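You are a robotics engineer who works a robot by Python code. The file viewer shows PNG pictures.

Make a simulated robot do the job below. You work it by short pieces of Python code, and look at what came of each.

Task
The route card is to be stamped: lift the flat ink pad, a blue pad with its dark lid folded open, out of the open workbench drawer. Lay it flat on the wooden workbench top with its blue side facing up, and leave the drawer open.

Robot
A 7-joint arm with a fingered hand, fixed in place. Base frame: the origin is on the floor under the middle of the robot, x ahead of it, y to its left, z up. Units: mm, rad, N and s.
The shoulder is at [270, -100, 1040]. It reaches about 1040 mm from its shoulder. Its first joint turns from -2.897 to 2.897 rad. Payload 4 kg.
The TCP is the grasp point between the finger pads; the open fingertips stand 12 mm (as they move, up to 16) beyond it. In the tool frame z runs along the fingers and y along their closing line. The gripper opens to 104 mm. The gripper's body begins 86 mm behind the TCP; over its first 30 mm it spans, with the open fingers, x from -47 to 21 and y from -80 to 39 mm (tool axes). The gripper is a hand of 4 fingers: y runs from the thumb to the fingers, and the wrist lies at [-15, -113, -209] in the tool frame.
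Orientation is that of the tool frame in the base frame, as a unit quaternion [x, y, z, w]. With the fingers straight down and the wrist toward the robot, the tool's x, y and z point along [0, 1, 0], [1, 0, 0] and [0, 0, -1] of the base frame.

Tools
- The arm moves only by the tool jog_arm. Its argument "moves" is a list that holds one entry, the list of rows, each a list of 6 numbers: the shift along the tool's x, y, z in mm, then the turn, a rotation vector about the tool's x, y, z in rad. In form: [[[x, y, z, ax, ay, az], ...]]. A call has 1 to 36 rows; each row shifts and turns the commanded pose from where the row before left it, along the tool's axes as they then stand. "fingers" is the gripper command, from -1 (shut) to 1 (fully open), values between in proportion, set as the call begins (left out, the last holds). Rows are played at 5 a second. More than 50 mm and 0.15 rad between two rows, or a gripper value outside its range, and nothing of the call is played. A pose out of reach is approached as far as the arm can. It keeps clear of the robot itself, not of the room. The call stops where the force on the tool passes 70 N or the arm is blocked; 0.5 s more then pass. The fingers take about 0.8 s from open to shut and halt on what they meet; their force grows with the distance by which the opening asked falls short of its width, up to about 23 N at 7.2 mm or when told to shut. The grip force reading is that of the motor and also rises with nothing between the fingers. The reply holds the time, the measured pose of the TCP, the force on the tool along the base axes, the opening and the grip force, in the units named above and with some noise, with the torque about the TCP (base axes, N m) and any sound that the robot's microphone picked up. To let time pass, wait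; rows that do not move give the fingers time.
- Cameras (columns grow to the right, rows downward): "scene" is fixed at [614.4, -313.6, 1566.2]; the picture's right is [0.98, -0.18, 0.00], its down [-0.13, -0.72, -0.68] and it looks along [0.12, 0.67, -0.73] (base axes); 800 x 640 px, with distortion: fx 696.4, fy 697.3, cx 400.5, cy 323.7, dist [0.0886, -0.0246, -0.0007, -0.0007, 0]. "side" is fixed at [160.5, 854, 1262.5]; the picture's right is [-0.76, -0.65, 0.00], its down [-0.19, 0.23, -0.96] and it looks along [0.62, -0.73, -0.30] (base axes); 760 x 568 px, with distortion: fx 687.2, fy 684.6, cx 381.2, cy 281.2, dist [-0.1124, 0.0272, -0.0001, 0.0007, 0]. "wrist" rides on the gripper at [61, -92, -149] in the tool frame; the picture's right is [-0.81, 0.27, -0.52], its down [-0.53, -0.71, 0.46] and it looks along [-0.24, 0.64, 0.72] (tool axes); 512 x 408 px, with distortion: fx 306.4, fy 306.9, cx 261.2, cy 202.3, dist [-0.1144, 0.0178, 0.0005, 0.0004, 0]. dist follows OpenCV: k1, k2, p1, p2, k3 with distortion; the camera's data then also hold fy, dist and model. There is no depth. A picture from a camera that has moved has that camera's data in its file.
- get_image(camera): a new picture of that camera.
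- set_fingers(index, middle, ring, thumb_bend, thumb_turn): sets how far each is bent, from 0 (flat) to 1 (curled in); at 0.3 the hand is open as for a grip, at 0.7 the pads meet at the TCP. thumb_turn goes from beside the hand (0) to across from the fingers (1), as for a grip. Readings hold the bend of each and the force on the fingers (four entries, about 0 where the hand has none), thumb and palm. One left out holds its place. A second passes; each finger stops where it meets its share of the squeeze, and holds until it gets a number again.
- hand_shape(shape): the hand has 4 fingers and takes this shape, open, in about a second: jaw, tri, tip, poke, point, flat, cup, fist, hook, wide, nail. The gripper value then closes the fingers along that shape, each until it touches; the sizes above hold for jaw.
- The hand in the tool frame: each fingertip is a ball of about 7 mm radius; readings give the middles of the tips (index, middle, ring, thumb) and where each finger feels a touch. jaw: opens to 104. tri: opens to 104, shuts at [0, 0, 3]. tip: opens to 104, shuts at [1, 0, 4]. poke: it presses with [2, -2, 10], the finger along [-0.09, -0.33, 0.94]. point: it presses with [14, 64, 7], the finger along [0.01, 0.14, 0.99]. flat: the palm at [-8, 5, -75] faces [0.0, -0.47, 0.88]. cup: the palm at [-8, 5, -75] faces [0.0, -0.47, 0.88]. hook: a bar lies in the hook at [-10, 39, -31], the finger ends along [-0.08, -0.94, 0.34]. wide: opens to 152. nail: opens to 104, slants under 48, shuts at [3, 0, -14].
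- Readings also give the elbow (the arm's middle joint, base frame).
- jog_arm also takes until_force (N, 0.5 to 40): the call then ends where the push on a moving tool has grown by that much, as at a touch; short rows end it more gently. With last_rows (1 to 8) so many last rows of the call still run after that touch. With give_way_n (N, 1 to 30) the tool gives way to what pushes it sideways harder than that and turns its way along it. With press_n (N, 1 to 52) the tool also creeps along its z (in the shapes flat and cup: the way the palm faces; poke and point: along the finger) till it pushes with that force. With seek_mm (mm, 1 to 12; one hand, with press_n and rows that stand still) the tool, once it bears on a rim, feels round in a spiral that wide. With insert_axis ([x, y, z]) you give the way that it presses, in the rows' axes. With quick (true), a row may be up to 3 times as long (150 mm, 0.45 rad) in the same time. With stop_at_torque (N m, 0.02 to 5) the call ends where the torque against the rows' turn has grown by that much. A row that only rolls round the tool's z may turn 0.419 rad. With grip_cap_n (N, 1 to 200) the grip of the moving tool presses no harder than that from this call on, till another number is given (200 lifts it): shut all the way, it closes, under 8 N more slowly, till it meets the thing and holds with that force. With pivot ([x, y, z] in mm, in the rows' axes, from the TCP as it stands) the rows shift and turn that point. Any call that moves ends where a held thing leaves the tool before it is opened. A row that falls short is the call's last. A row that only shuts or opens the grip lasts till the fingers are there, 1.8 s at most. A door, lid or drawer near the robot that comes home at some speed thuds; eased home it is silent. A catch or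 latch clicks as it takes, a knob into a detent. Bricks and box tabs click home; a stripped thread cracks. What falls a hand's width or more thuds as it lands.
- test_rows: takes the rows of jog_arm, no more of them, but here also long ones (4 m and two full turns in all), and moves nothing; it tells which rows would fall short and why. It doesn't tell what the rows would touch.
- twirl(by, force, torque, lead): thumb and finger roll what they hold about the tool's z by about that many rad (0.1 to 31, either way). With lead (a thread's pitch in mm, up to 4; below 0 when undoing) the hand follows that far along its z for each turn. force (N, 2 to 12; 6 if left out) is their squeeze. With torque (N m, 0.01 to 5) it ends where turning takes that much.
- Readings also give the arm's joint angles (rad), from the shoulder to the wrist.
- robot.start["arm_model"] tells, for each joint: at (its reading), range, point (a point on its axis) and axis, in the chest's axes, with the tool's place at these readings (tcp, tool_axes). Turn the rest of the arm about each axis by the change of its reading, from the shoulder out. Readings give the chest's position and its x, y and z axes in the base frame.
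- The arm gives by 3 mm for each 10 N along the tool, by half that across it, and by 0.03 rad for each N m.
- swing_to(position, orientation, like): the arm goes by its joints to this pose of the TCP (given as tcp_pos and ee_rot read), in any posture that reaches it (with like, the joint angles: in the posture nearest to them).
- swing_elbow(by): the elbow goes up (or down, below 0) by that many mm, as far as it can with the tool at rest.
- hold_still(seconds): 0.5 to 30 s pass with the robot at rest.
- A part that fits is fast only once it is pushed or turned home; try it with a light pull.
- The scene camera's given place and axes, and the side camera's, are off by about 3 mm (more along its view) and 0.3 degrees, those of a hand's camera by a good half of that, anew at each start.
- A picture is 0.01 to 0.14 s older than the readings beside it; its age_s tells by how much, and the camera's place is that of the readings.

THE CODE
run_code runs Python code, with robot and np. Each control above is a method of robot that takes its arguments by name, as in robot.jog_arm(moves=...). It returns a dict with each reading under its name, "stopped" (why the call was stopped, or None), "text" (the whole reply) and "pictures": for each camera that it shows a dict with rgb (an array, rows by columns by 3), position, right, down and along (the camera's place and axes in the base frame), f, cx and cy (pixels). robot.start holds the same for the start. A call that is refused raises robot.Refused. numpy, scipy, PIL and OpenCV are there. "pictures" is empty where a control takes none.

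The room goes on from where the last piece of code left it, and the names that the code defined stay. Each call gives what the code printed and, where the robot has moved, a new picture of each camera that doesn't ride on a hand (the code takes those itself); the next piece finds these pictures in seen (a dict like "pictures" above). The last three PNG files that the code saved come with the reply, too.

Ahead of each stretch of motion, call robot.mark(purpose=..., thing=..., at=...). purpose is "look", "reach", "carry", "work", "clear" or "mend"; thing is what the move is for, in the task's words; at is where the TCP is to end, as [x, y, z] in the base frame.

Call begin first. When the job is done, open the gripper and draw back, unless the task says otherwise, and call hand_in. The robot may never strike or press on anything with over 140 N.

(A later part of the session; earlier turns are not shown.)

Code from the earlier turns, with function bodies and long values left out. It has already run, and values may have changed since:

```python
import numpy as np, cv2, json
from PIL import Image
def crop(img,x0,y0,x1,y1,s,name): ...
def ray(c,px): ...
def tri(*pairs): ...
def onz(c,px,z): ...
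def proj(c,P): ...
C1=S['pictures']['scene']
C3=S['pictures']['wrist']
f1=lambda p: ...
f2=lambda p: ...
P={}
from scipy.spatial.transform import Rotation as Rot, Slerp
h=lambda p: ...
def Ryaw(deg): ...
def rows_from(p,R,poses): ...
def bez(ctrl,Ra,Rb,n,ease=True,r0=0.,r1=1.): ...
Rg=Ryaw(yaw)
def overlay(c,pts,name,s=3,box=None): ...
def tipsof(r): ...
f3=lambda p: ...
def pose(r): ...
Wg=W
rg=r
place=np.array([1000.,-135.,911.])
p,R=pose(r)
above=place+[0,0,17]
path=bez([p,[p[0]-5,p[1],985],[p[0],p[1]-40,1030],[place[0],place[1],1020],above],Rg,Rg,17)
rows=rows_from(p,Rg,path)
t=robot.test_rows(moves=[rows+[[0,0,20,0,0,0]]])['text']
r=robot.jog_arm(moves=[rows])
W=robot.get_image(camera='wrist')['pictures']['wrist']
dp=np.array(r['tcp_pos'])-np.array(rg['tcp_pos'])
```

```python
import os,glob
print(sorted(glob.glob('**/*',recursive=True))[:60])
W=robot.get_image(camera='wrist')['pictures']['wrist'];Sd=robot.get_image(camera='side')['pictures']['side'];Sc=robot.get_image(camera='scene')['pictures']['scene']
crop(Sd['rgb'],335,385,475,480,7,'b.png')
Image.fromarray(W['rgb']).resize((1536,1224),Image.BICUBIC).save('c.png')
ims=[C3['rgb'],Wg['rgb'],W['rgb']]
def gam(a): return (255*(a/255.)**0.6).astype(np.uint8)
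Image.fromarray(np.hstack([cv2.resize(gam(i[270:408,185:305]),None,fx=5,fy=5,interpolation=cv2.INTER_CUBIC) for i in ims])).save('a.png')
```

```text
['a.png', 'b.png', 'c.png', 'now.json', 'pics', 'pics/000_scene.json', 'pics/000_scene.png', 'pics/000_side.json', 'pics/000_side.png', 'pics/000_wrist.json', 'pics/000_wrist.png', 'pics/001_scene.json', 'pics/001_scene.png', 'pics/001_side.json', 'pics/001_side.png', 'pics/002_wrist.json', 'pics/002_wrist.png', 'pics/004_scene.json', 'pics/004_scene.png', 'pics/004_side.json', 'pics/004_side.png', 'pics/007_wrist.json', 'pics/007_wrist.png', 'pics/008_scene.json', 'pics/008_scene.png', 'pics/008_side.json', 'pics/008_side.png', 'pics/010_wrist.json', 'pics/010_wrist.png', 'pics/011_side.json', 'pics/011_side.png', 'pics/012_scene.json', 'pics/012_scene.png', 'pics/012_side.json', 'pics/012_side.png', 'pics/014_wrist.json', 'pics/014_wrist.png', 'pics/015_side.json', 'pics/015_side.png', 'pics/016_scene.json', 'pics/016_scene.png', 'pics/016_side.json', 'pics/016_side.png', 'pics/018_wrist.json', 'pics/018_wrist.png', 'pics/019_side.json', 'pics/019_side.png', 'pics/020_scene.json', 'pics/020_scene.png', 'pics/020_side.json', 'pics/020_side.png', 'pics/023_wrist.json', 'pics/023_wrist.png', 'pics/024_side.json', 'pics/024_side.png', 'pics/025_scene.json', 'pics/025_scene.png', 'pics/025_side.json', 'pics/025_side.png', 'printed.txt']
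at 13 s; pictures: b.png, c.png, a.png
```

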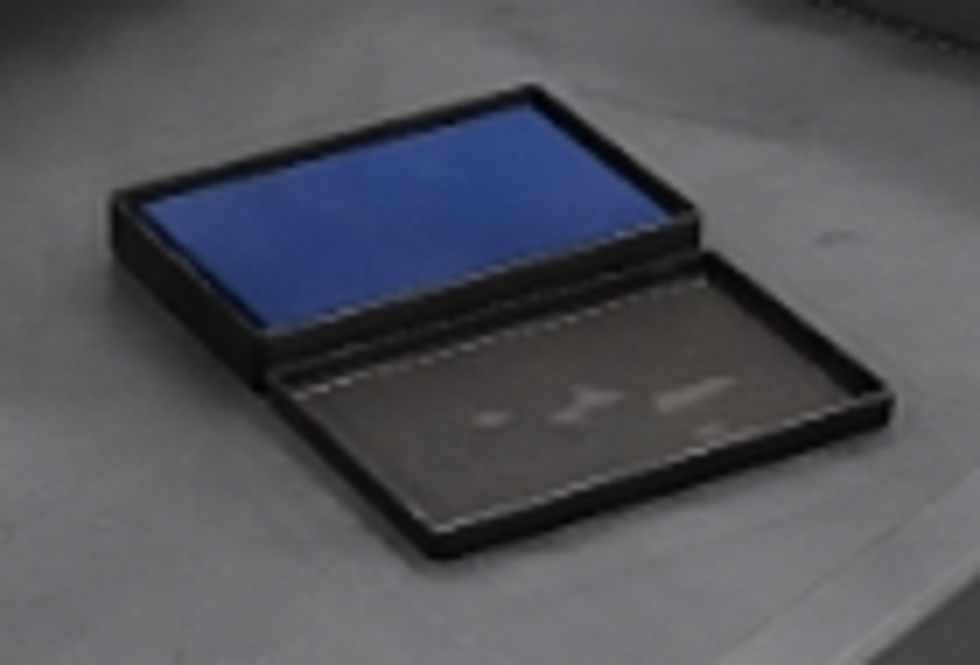

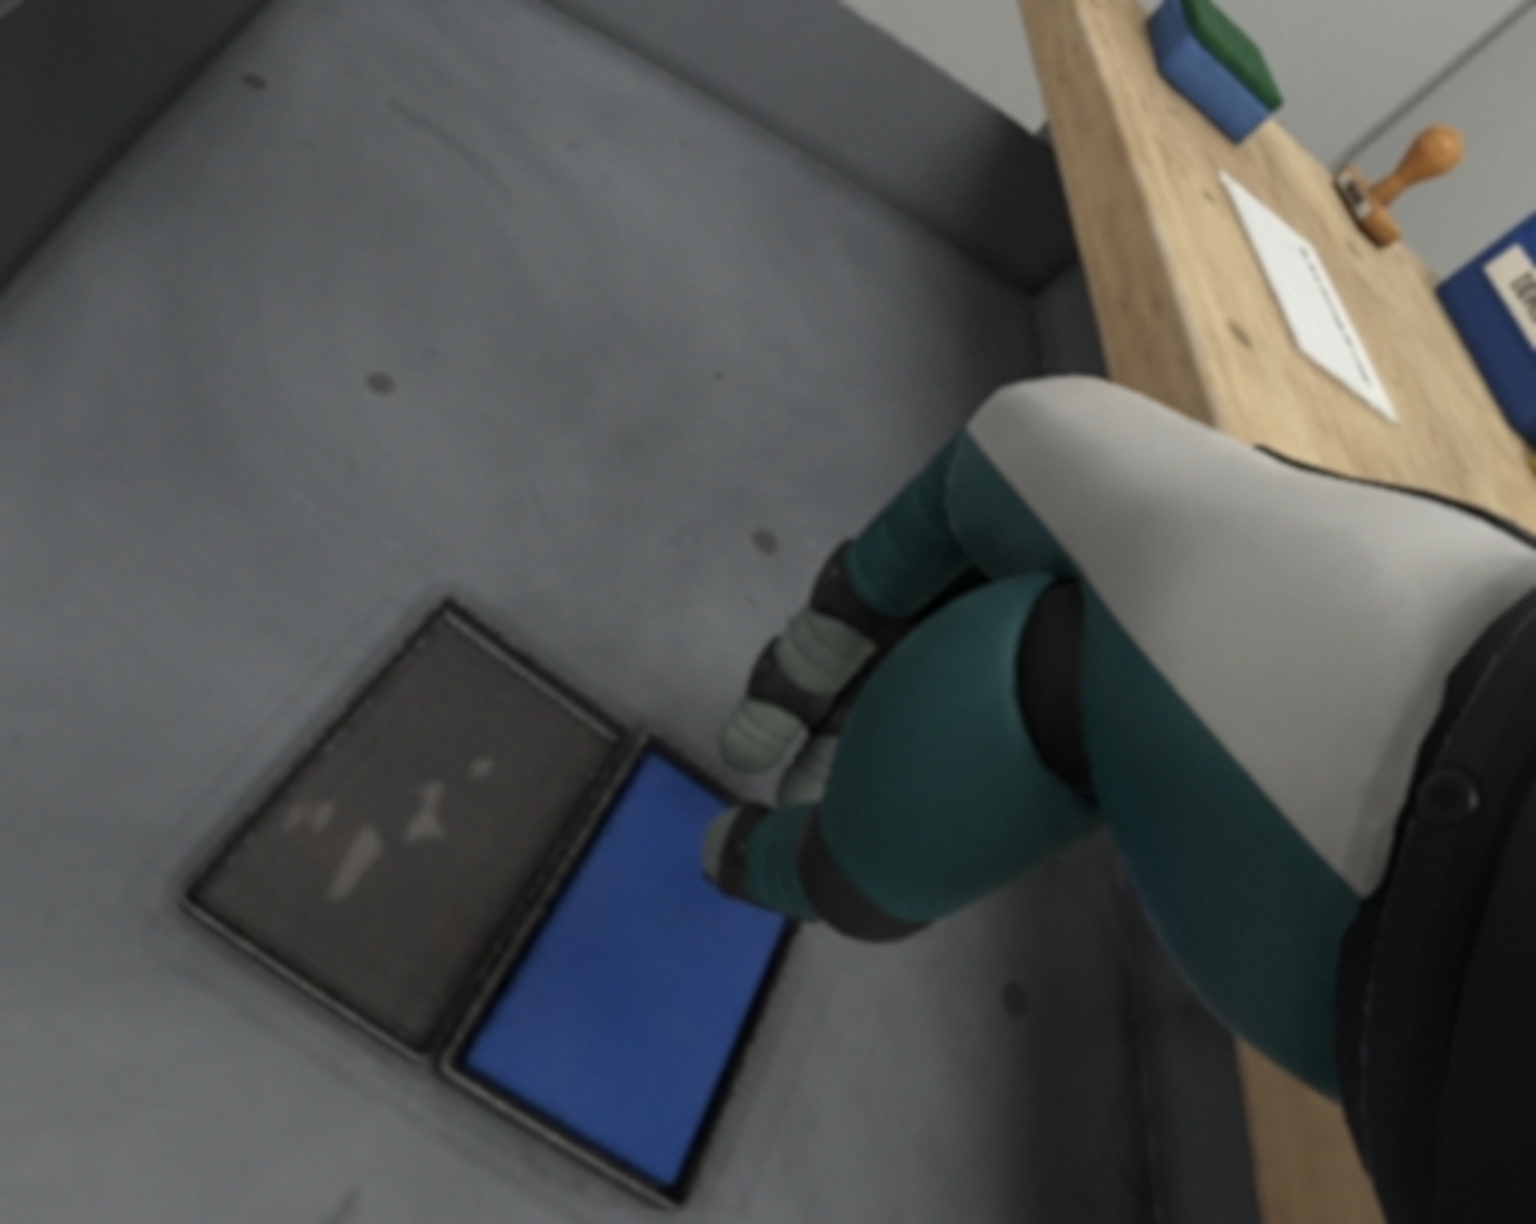

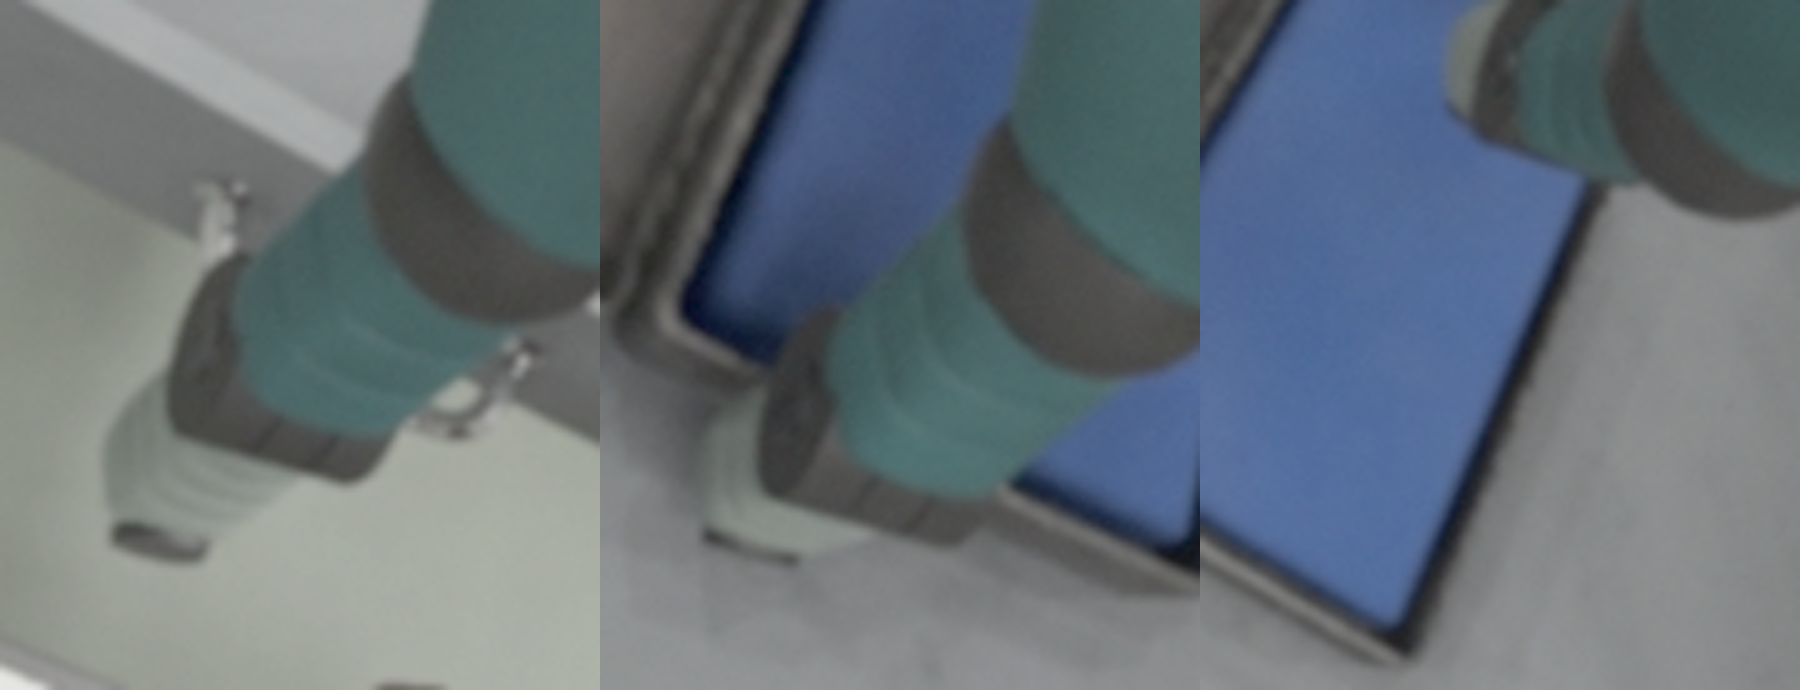

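```python
L=lambda n:np.array(Image.open(f'pics/{n}.png').convert('RGB'))
row=[cv2.resize(gam(L(n)[290:408,190:290]),None,fx=4,fy=4,interpolation=cv2.INTER_CUBIC) for n in ['007_wrist','010_wrist','014_wrist','018_wrist']]
Image.fromarray(np.hstack(row)).save('a.png')
row=[]
for n,(cx_,cy_) in [('008_side',(432,358)),('011_side',(430,402)),('015_side',(427,406)),('019_side',(427,376))]:
    row.append(cv2.resize(gam(L(n)[cy_-35:cy_+20,cx_-22:cx_+18]),None,fx=10,fy=10,interpolation=cv2.INTER_CUBIC))
Image.fromarray(np.hstack(row)).save('b.png')
n2={'T h+':((262,342),(645,735)),'T h-':((697,210),(443,1068)),'T x-':((530,86),(680,1203)),'L o+':((438,538),(448,600)),'L o-':((889,394),(184,903)),'L h-':((715,252),(425,1058)),'spot':((490,419),(482,768))}
P2={}
for k,(a,b) in n2.items():
    P2[k],e=tri((Sd,f2(a)),(W,f3(b)));print(k,P2[k],e)
P2['T x+']=onz(Sd,f2((116,197)),763.7);print(P2['T x+'])
```

```text
T h+ [733.8 197.  762.8] [1.1, 1.1]
T h- [695.5  98.2 766.3] [1.4, 1.4]
T x- [759.3  74.8 766. ] [1.5, 1.5]
L o+ [667.3 223.  756.2] [0.1, 0.1]
L o- [629.7 123.3 757.5] [0.4, 0.4]
L h- [691.1  99.7 758.8] [0.0, 0.0]
spot [690.3 177.  752.7] [0.7, 0.7]
[799.7 171.1 763.7]
at 13 s; pictures: a.png, b.png
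```

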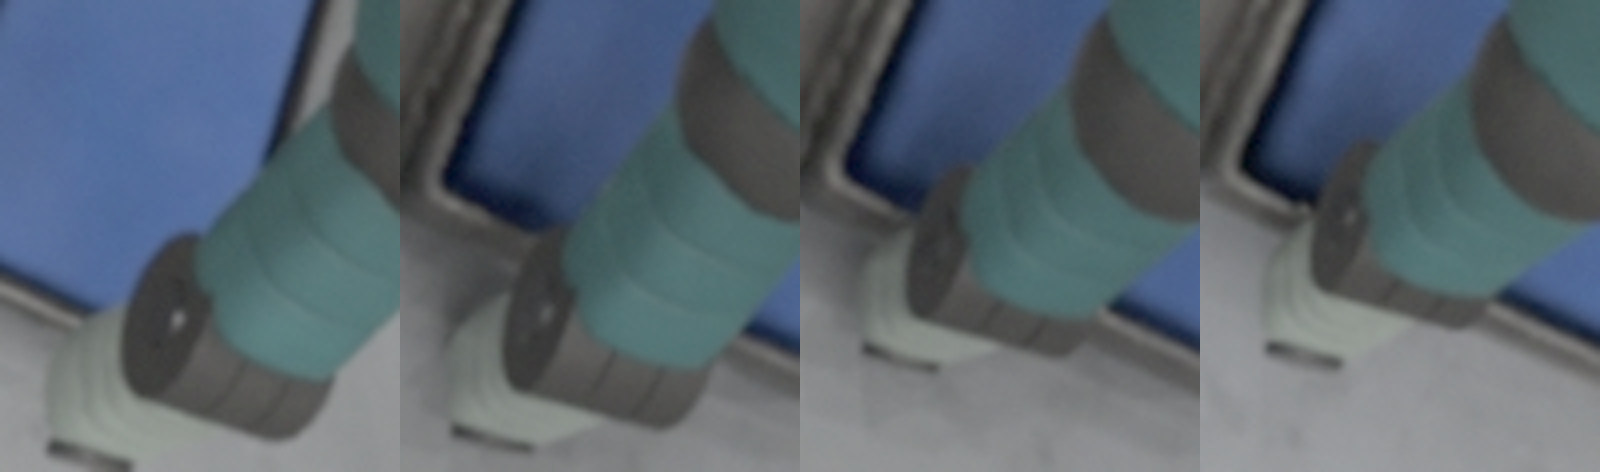

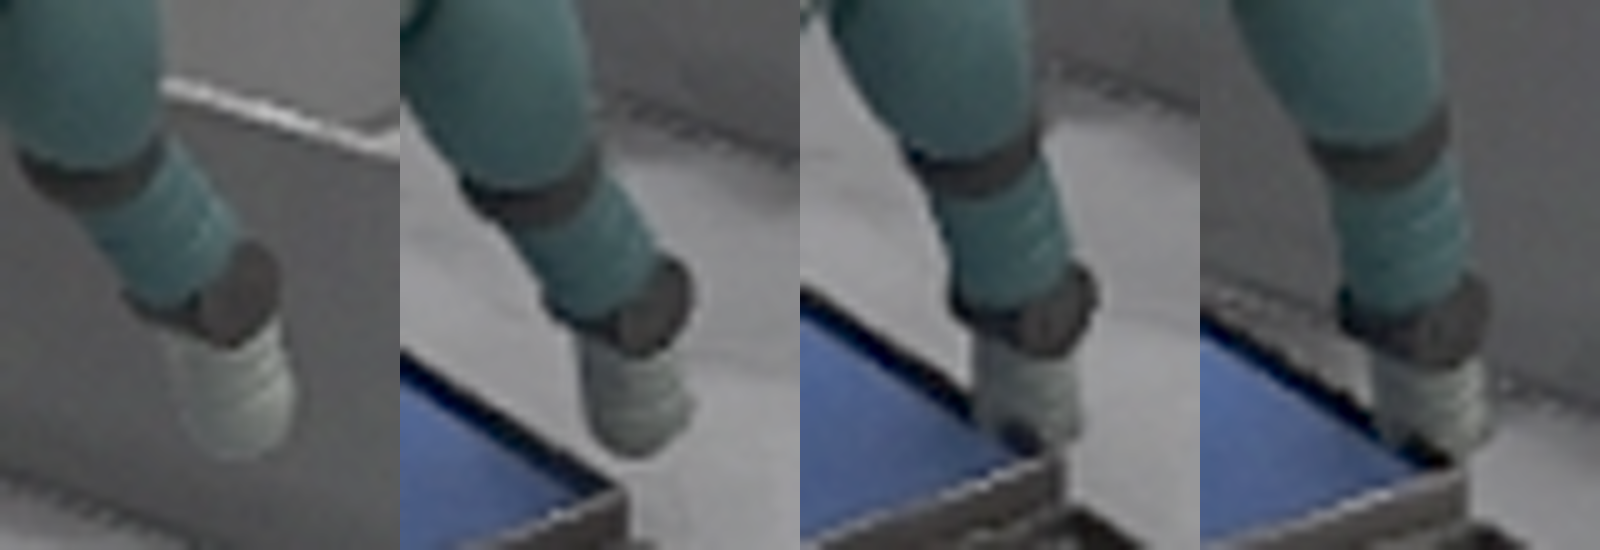

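```python
yaw2=69.1
Rg2=Ryaw(yaw2)*Rot.from_rotvec([-0.018,0,0])
print('thumb / finger height offsets',Rg2.apply([0,-60,0]),Rg2.apply([0,60,0]))
assert Rg2.apply([0,-60,0])[2]<0
g2=np.array([730.9,141.0,757.8])
p,R=pose(r)
robot.mark(purpose='mend',thing='ink pad',at=g2.tolist())
path=bez([p,[g2[0],g2[1],825],[g2[0],g2[1],800],g2+[0,0,1]],R,Rg2,8,r1=0.6)
r=robot.jog_arm(moves=[rows_from(p,R,path)],fingers=0.62,grip_cap_n=8);print(r['text'])
W=robot.get_image(camera='wrist')['pictures']['wrist']
overlay(W,list(P2.values())+list(tipsof(r)),'c.png')
print(tipsof(r))
overlay(robot.get_image(camera='side')['pictures']['side'],list(tipsof(r)),'b.png',s=7,box=(320,340,470,480))
```

```text
thumb / finger height offsets [-21.4 -56.   -1.1] [21.4 56.   1.1]
t: 14.9
tcp_pos: [730.0, 141.7, 758.0]
ee_rot: [0.181, 0.983, 0.01, 0.003]
force: [-0.2, 0.7, -0.5]
wrist_torque: [-0.02, 0.02, 0.02]
gripper_width: 123.3
gripper_force: 0.1
shape: wide
bend: [0.25, 0.25, 0.24, 0.0, 1.0]
finger forces: [0.0, 0.1, 0.0, 0.0, 0.1, 0.1]
fingertips: [[6.0, 68.5, -3.3], [-10.3, 69.5, -0.7], [-28.0, 69.5, -4.7], [0.0, -69.3, -4.2]]
joint angles: [0.442, 1.047, 0.913, 2.147, 0.855, -0.19, -2.061]
elbow: [626.1, -234.3, 1229.7]
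joints allow a turn about the tool's z of: [5.934, -3.316]
chest position: [272.6, -2.1, 1038.7]
chest axes: [[1.0, -0.0001, -0.0019], [0.0001, 1.0, 0.0008], [0.0019, -0.0008, 1.0]]
[[748.8 207.8 762.7]
 [764.4 202.9 760.2]
 [780.9 196.6 764.2]
 [705.3  76.9 760.8]]
at 15 s; pictures: scene, side, c.png, b.png
```

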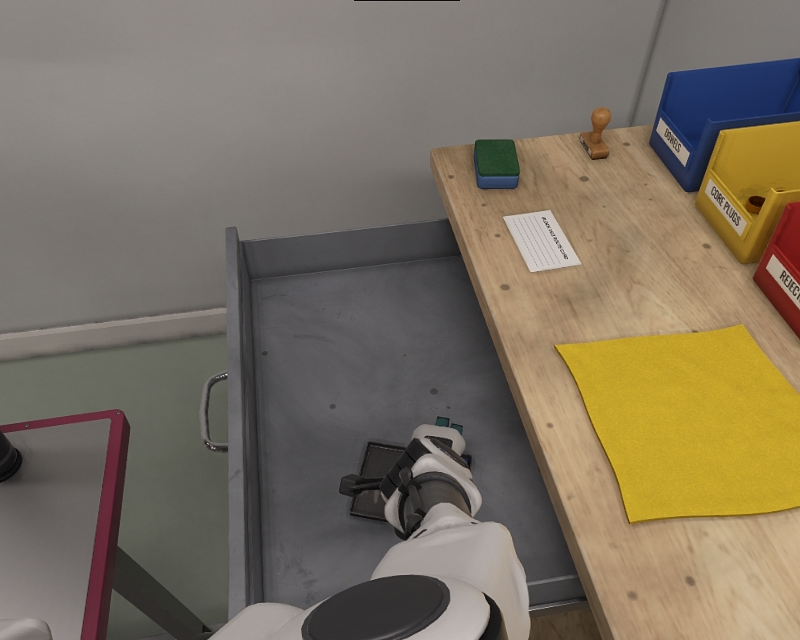

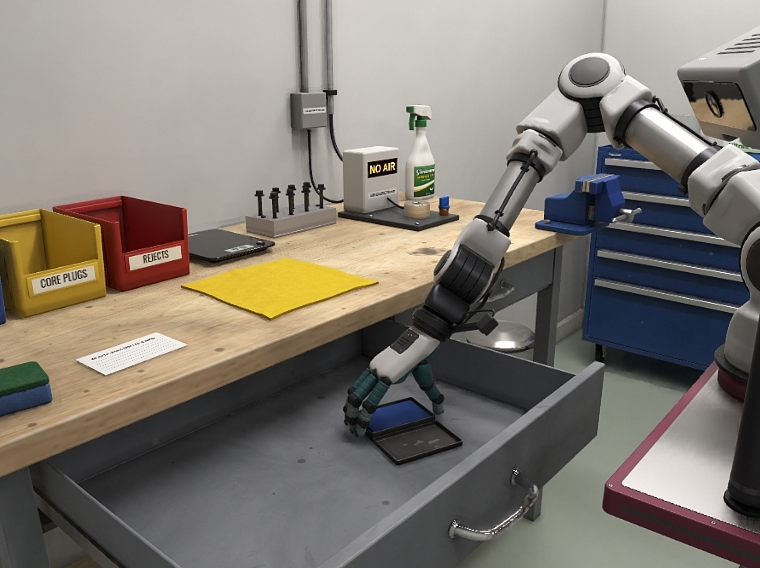

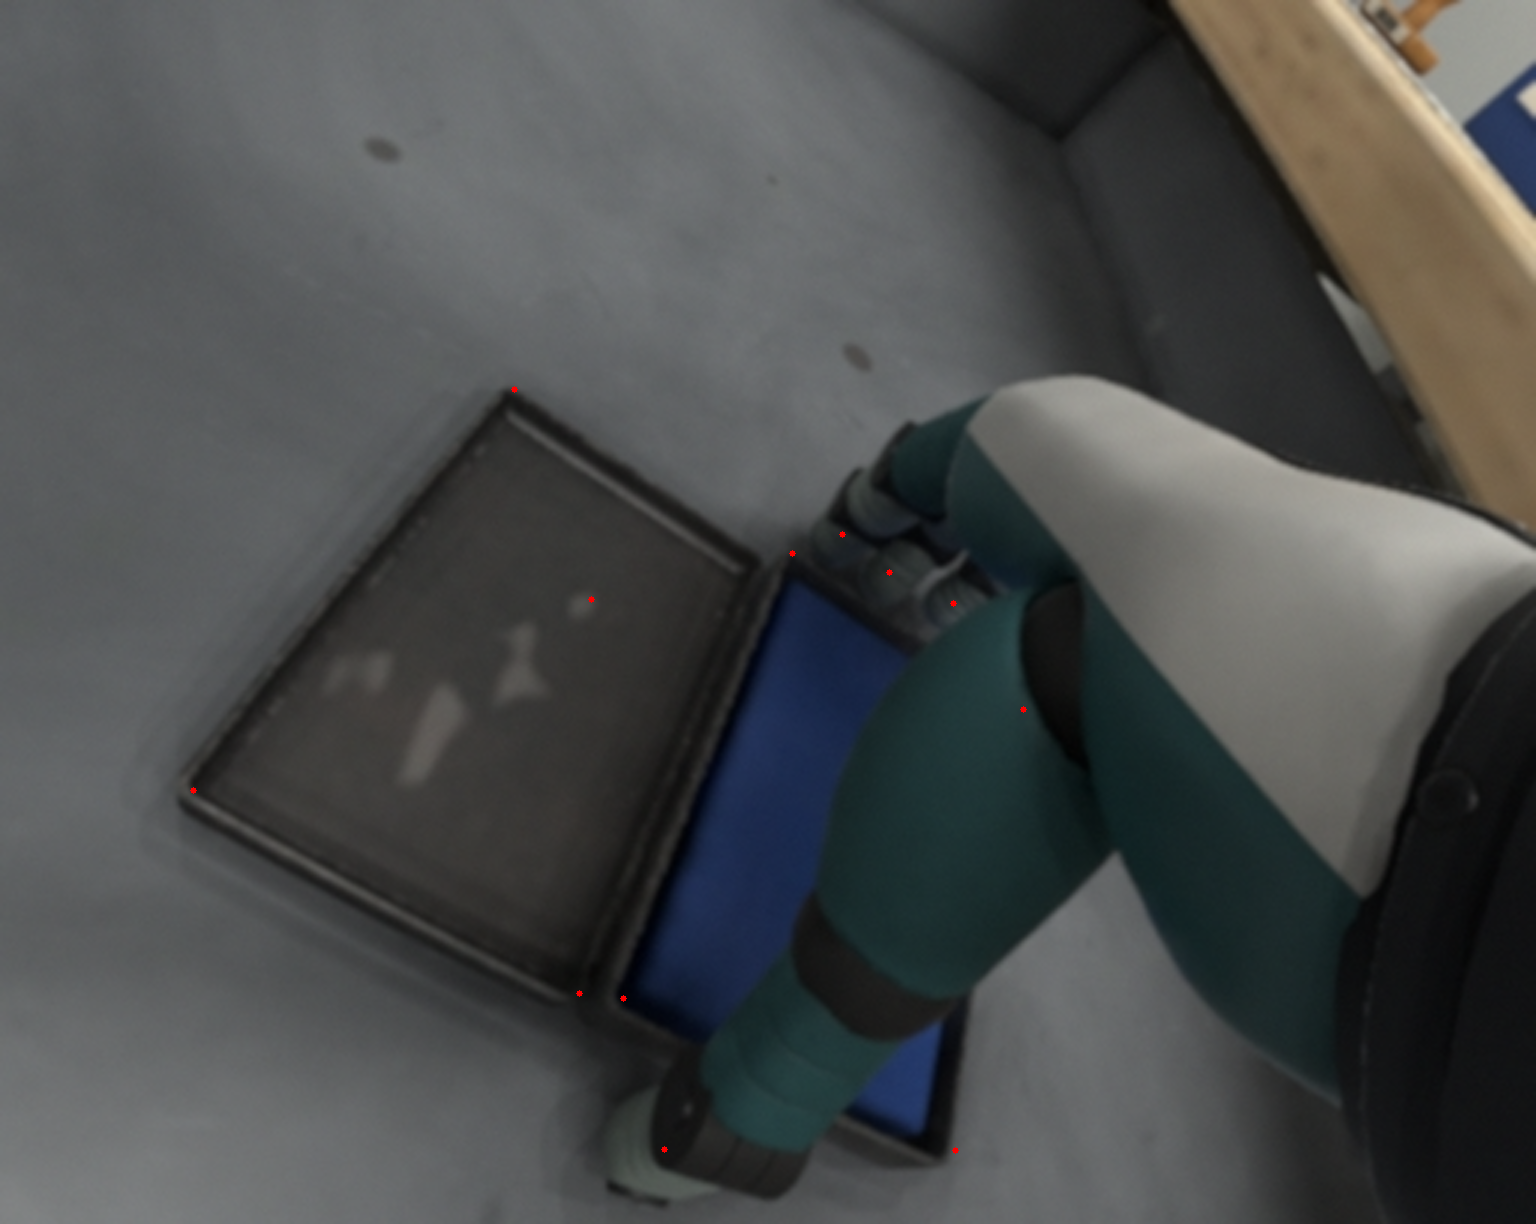

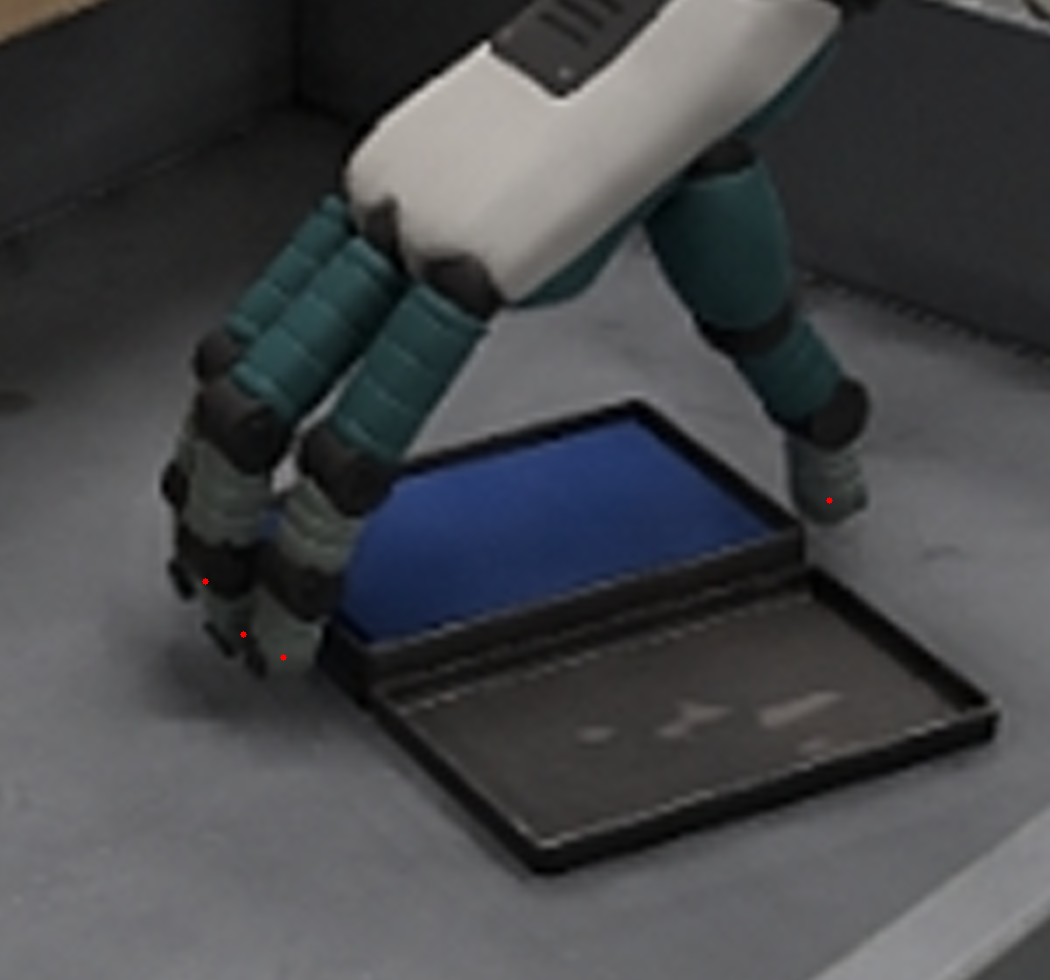

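```python
Z=[0,0,0,0,0,0]
robot.mark(purpose='mend',thing='ink pad',at=[729.7,140.8,757.3])
r=robot.jog_arm(moves=[[[0,-1,0.7,0,0,0],Z,Z,Z,Z]],fingers=0.375,grip_cap_n=8);print(r['text'])
rg2=r
Wa=robot.get_image(camera='wrist')['pictures']['wrist']
r=robot.hold_still(seconds=1.0);print(r['text'])
Wb=robot.get_image(camera='wrist')['pictures']['wrist']
def thumbs(ims,name='a.png'):
    Image.fromarray(np.hstack([cv2.resize(gam(i[290:408,190:290]),None,fx=4,fy=4,interpolation=cv2.INTER_CUBIC) for i in ims])).save(name)
thumbs([L('014_wrist'),L('018_wrist'),Wa['rgb'],Wb['rgb']])
print(tipsof(r))
overlay(robot.get_image(camera='side')['pictures']['side'],list(tipsof(r)),'b.png',s=7,box=(320,340,470,480))
```

```text
t: 16.4
tcp_pos: [729.1, 139.3, 758.3]
ee_rot: [0.181, 0.983, 0.014, 0.003]
force: [-0.3, -0.8, 2.9]
mean force: [-0.04, 0.09, 2.35]
wrist_torque: [0.18, -0.07, 0.02]
gripper_width: 108.3
gripper_force: 7.9
shape: wide
bend: [0.27, 0.3, 0.3, 0.38, 0.97]
finger forces: [7.9, 1.1, 1.9, 0.0, 9.5, 0.0]
fingertips: [[6.5, 61.9, 0.3], [-11.0, 60.1, 2.4], [-27.3, 59.4, -0.2], [1.4, -62.0, -0.1]]
touch: [[6.5, 54.4, -3.1], [-11.0, 54.5, 3.0], [-27.4, 53.7, -2.5], [1.1, -56.1, -6.9]]
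joint angles: [0.452, 1.051, 0.918, 2.15, 0.848, -0.188, -2.061]
elbow: [629.2, -235.8, 1230.4]
joints allow a turn about the tool's z of: [5.934, -3.316]
chest position: [272.5, -2.1, 1038.7]
chest axes: [[1.0, 0.0, -0.0018], [0.0, 1.0, 0.0009], [0.0018, -0.0009, 1.0]]
t: 17.4
tcp_pos: [729.1, 139.3, 758.4]
ee_rot: [0.181, 0.983, 0.014, 0.003]
force: [-0.7, -0.8, 3.5]
mean force: [-0.25, -0.33, 3.24]
wrist_torque: [0.19, -0.01, 0.01]
gripper_width: 107.8
gripper_force: 7.6
shape: wide
bend: [0.27, 0.3, 0.3, 0.37, 0.97]
finger forces: [8.4, 1.1, 2.4, 0.0, 11.1, 0.0]
fingertips: [[6.5, 61.9, 0.3], [-11.0, 60.1, 2.4], [-27.3, 59.4, -0.2], [1.4, -62.0, -0.1]]
touch: [[5.9, 54.4, -2.3], [-11.5, 54.1, 3.3], [-28.1, 53.4, -2.1], [0.7, -55.9, -6.2]]
joint angles: [0.452, 1.051, 0.918, 2.15, 0.848, -0.19, -2.061]
elbow: [629.2, -235.8, 1230.4]
chest position: [272.5, -2.1, 1038.7]
chest axes: [[1.0, 0.0, -0.0018], [0.0, 1.0, 0.0009], [0.0018, -0.0009, 1.0]]
[[745.1 199.4 759.9]
 [760.8 191.6 757.7]
 [775.8 185.1 760.3]
 [705.7  81.9 756.7]]
at 17 s; pictures: scene, side, a.png, b.png
```

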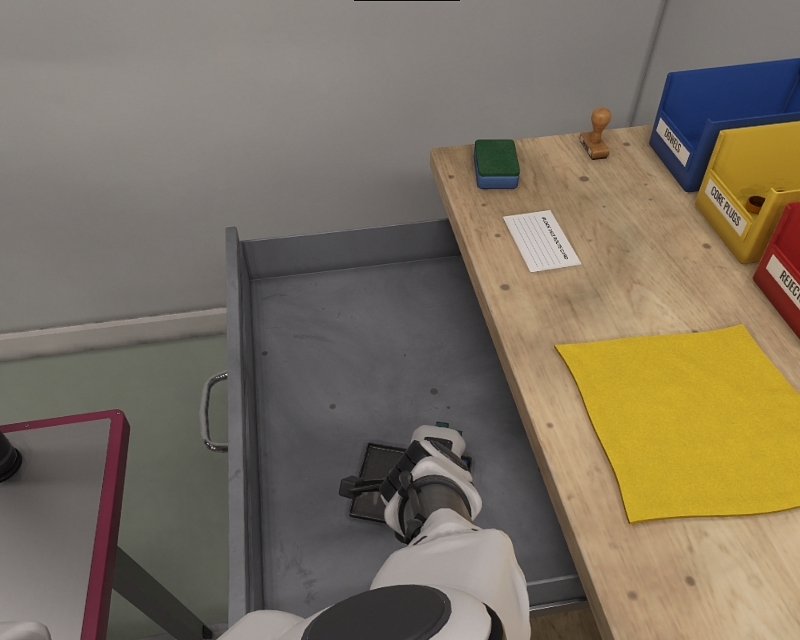

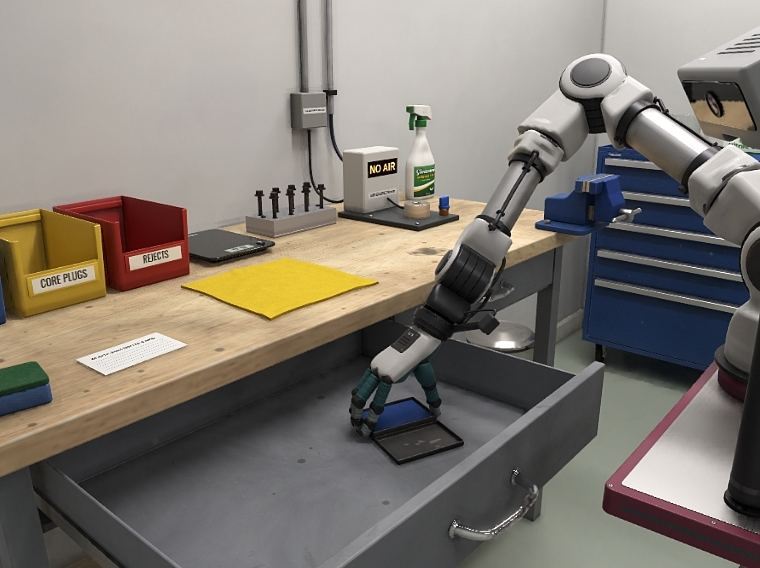

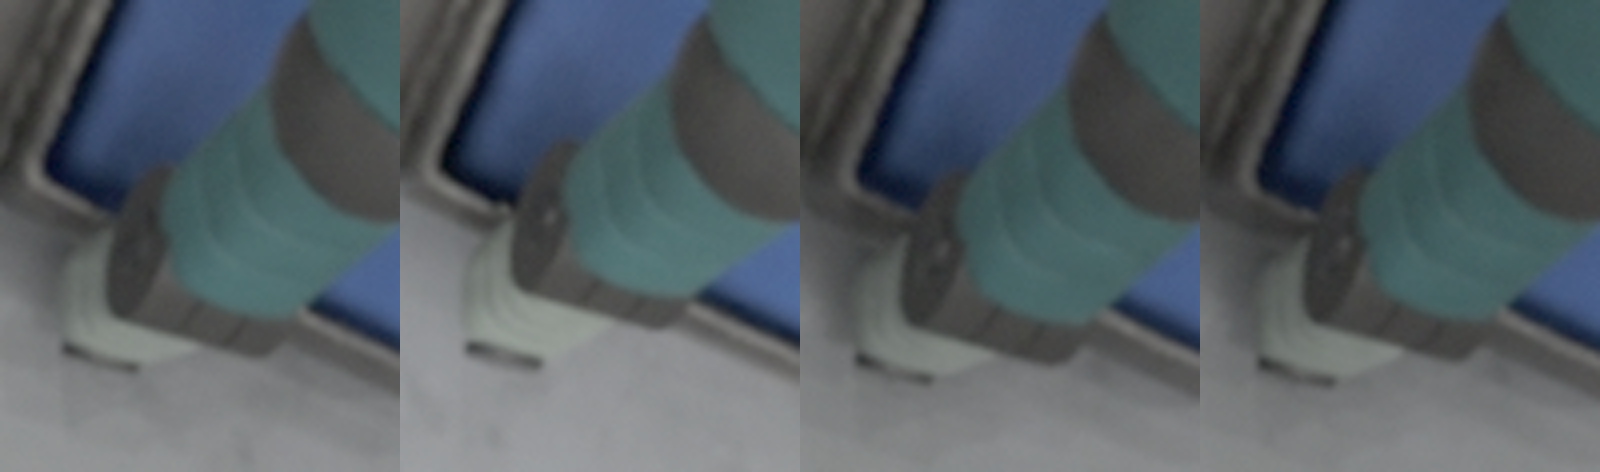

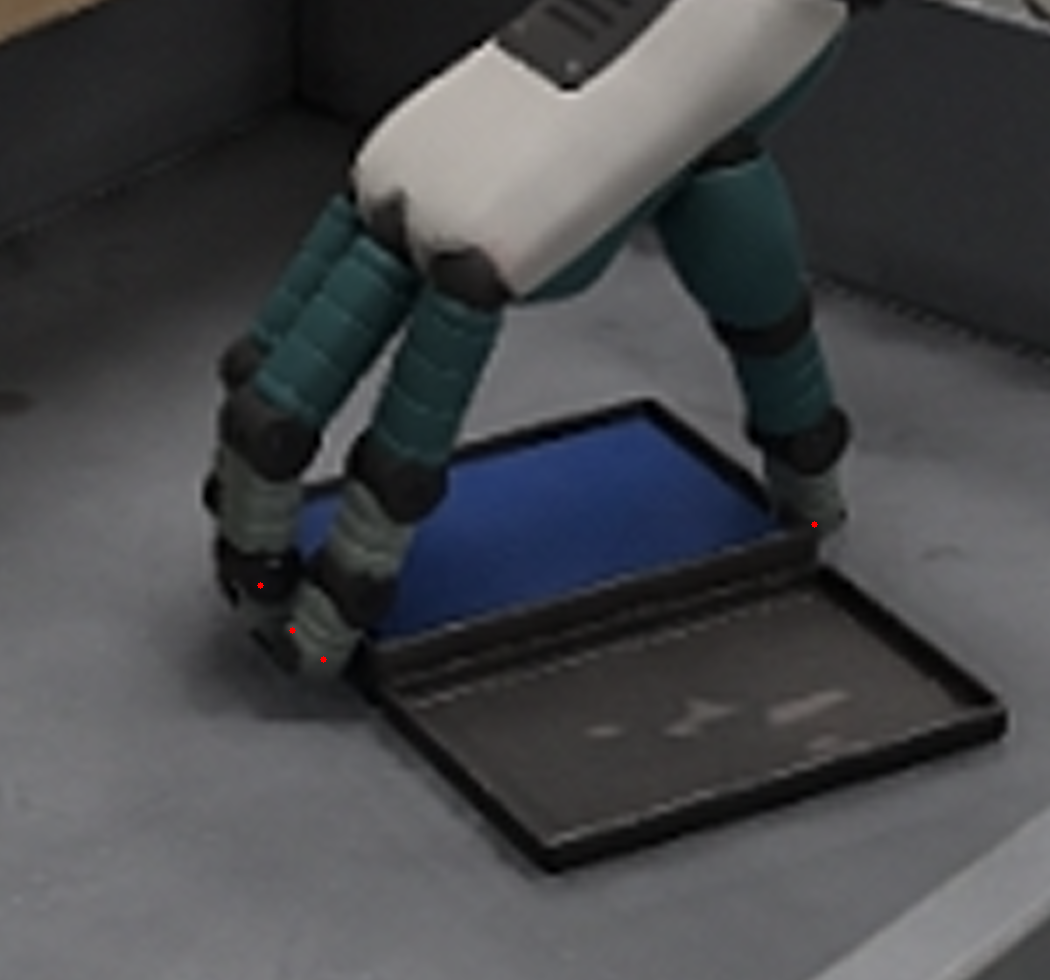

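```python
Sd=robot.get_image(camera='side')['pictures']['side']
print(sorted(glob.glob('pics/*.png'))[-14:])
row=[]
for im,(cx_,cy_) in [(L('011_side'),(359,437)),(L('015_side'),(363,438)),(L('019_side'),(362,408)),(Sd['rgb'],(366,434))]:
    row.append(cv2.resize(gam(im[cy_-70:cy_+12,cx_-25:cx_+30]),None,fx=8,fy=8,interpolation=cv2.INTER_CUBIC))
Image.fromarray(np.hstack(row)).save('b.png')
row=[cv2.resize(gam(i[130:240,240:340]),None,fx=4,fy=4,interpolation=cv2.INTER_CUBIC) for i in [L('010_wrist'),L('014_wrist'),L('018_wrist'),Wb['rgb']]]
Image.fromarray(np.hstack(row)).save('a.png')
```

```text
['pics/025_side.png', 'pics/026_wrist.png', 'pics/027_side.png', 'pics/028_scene.png', 'pics/030_wrist.png', 'pics/031_side.png', 'pics/032_scene.png', 'pics/032_side.png', 'pics/034_wrist.png', 'pics/036_wrist.png', 'pics/037_side.png', 'pics/038_scene.png', 'pics/038_side.png', 'pics/039_side.png']
at 17 s; pictures: b.png, a.png
```

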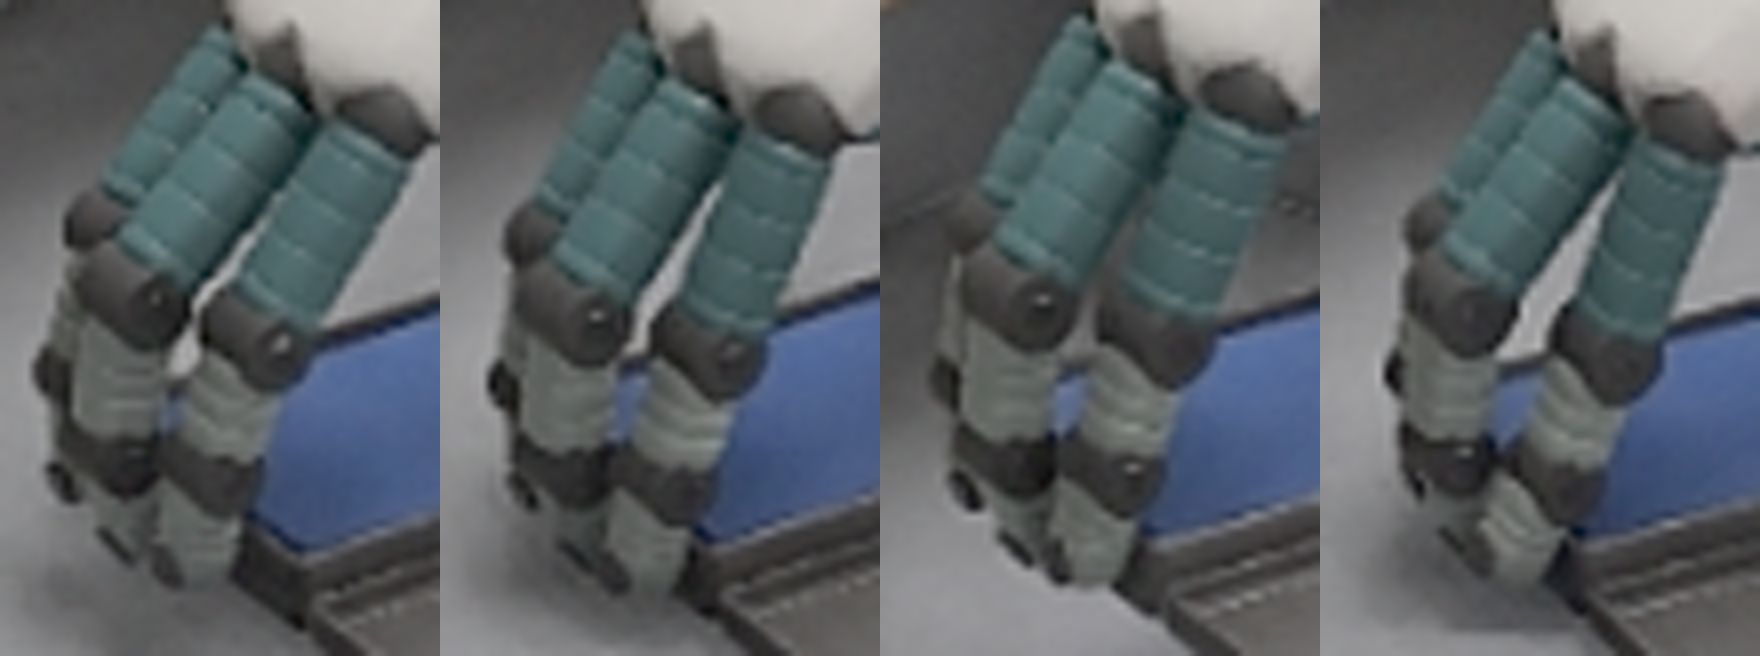

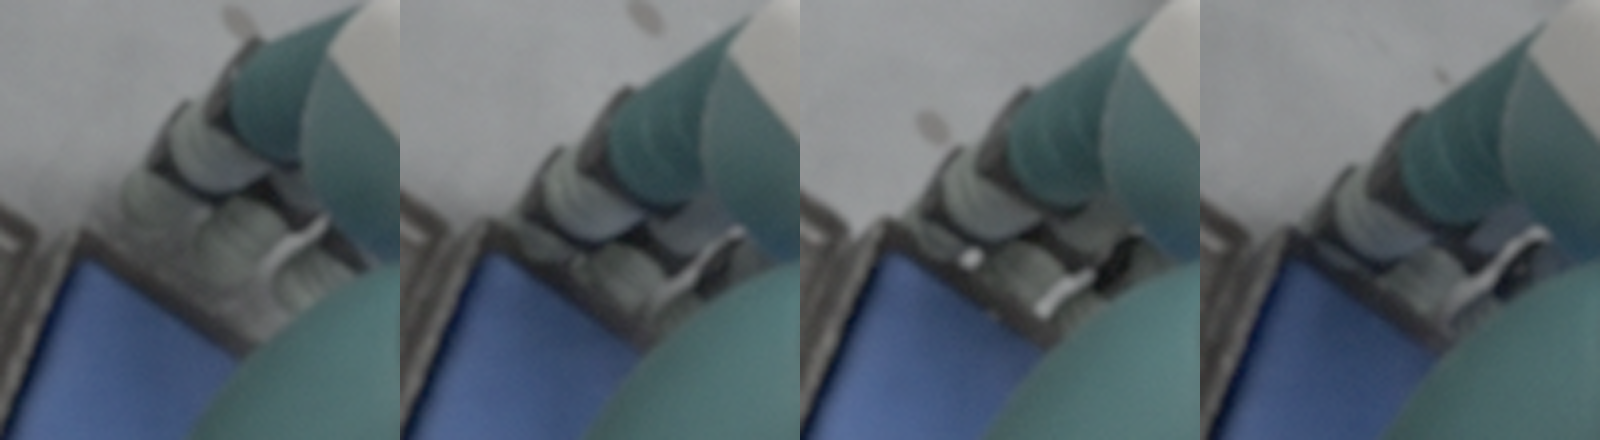

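```python
robot.mark(purpose='mend',thing='ink pad',at=[729.2,139.3,756.4])
r=robot.jog_arm(moves=[[[0,0,0,0,0,0],[0,-1.5,0.9,0.010,-0.044,0]]],fingers=0.54);print(r['text']);print(tipsof(r))
r=robot.jog_arm(moves=[[Z,Z,Z,Z,Z]],fingers=0.385,grip_cap_n=5);print(r['text']);print(tipsof(r))
rg2=r
Wa=robot.get_image(camera='wrist')['pictures']['wrist'];Sd=robot.get_image(camera='side')['pictures']['side']
thumbs([L('014_wrist'),L('018_wrist'),Wb['rgb'],Wa['rgb']])
Image.fromarray(cv2.resize(gam(Sd['rgb'][350:480,330:475]),None,fx=8,fy=8,interpolation=cv2.INTER_CUBIC)).save('b.png')
```

```text
t: 18.9
tcp_pos: [728.5, 138.2, 755.7]
ee_rot: [0.182, 0.983, -0.001, 0.023]
force: [-0.4, 0.6, -1.1]
wrist_torque: [0.01, -0.04, 0.01]
gripper_width: 115.6
gripper_force: 0.0
shape: wide
bend: [0.27, 0.27, 0.26, 0.11, 0.97]
finger forces: [0.1, 0.0, 0.0, 0.1, 0.1, 0.0]
fingertips: [[5.8, 65.6, -1.1], [-10.7, 64.7, 0.8], [-28.2, 65.4, -3.7], [1.1, -65.8, -1.1]]
joint angles: [0.449, 1.058, 0.932, 2.169, 0.824, -0.258, -2.058]
elbow: [627.7, -236.4, 1226.3]
joints allow a turn about the tool's z of: [5.934, -3.316]
chest position: [272.5, -2.0, 1038.7]
chest axes: [[1.0, 0.0, -0.0019], [0.0, 1.0, 0.0008], [0.0019, -0.0008, 1.0]]
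[[746.5 201.5 757. ]
 [761.7 194.8 755.8]
 [778.  189.2 761.1]
 [703.9  77.2 756.3]]
t: 20.2
tcp_pos: [728.4, 138.1, 756.7]
ee_rot: [0.182, 0.983, 0.0, 0.023]
force: [0.2, 0.6, 2.0]
mean force: [0.05, 0.11, 1.13]
wrist_torque: [0.0, 0.04, -0.01]
gripper_width: 109.1
gripper_force: 4.9
shape: wide
bend: [0.29, 0.29, 0.3, 0.36, 0.97]
finger forces: [4.2, 0.5, 1.6, 0.0, 6.0, 0.0]
fingertips: [[6.5, 61.2, 1.3], [-11.2, 60.8, 2.2], [-27.9, 59.0, -0.3], [0.5, -63.6, 0.3]]
touch: [[7.0, 54.9, -6.2], [-11.2, 54.0, 1.9], [-28.1, 53.7, -0.8], [0.8, -56.5, -7.8]]
joint angles: [0.447, 1.054, 0.932, 2.169, 0.827, -0.255, -2.056]
elbow: [628.8, -236.5, 1228.5]
joints allow a turn about the tool's z of: [5.934, -3.316]
chest position: [272.5, -2.1, 1038.7]
chest axes: [[1.0, 0.0, -0.0018], [0.0, 1.0, 0.0008], [0.0018, -0.0008, 1.0]]
[[744.3 197.6 755.6]
 [760.7 190.8 755.5]
 [775.5 183.2 758.8]
 [705.2  78.9 755.8]]
at 20 s; pictures: scene, side, a.png, b.png
```

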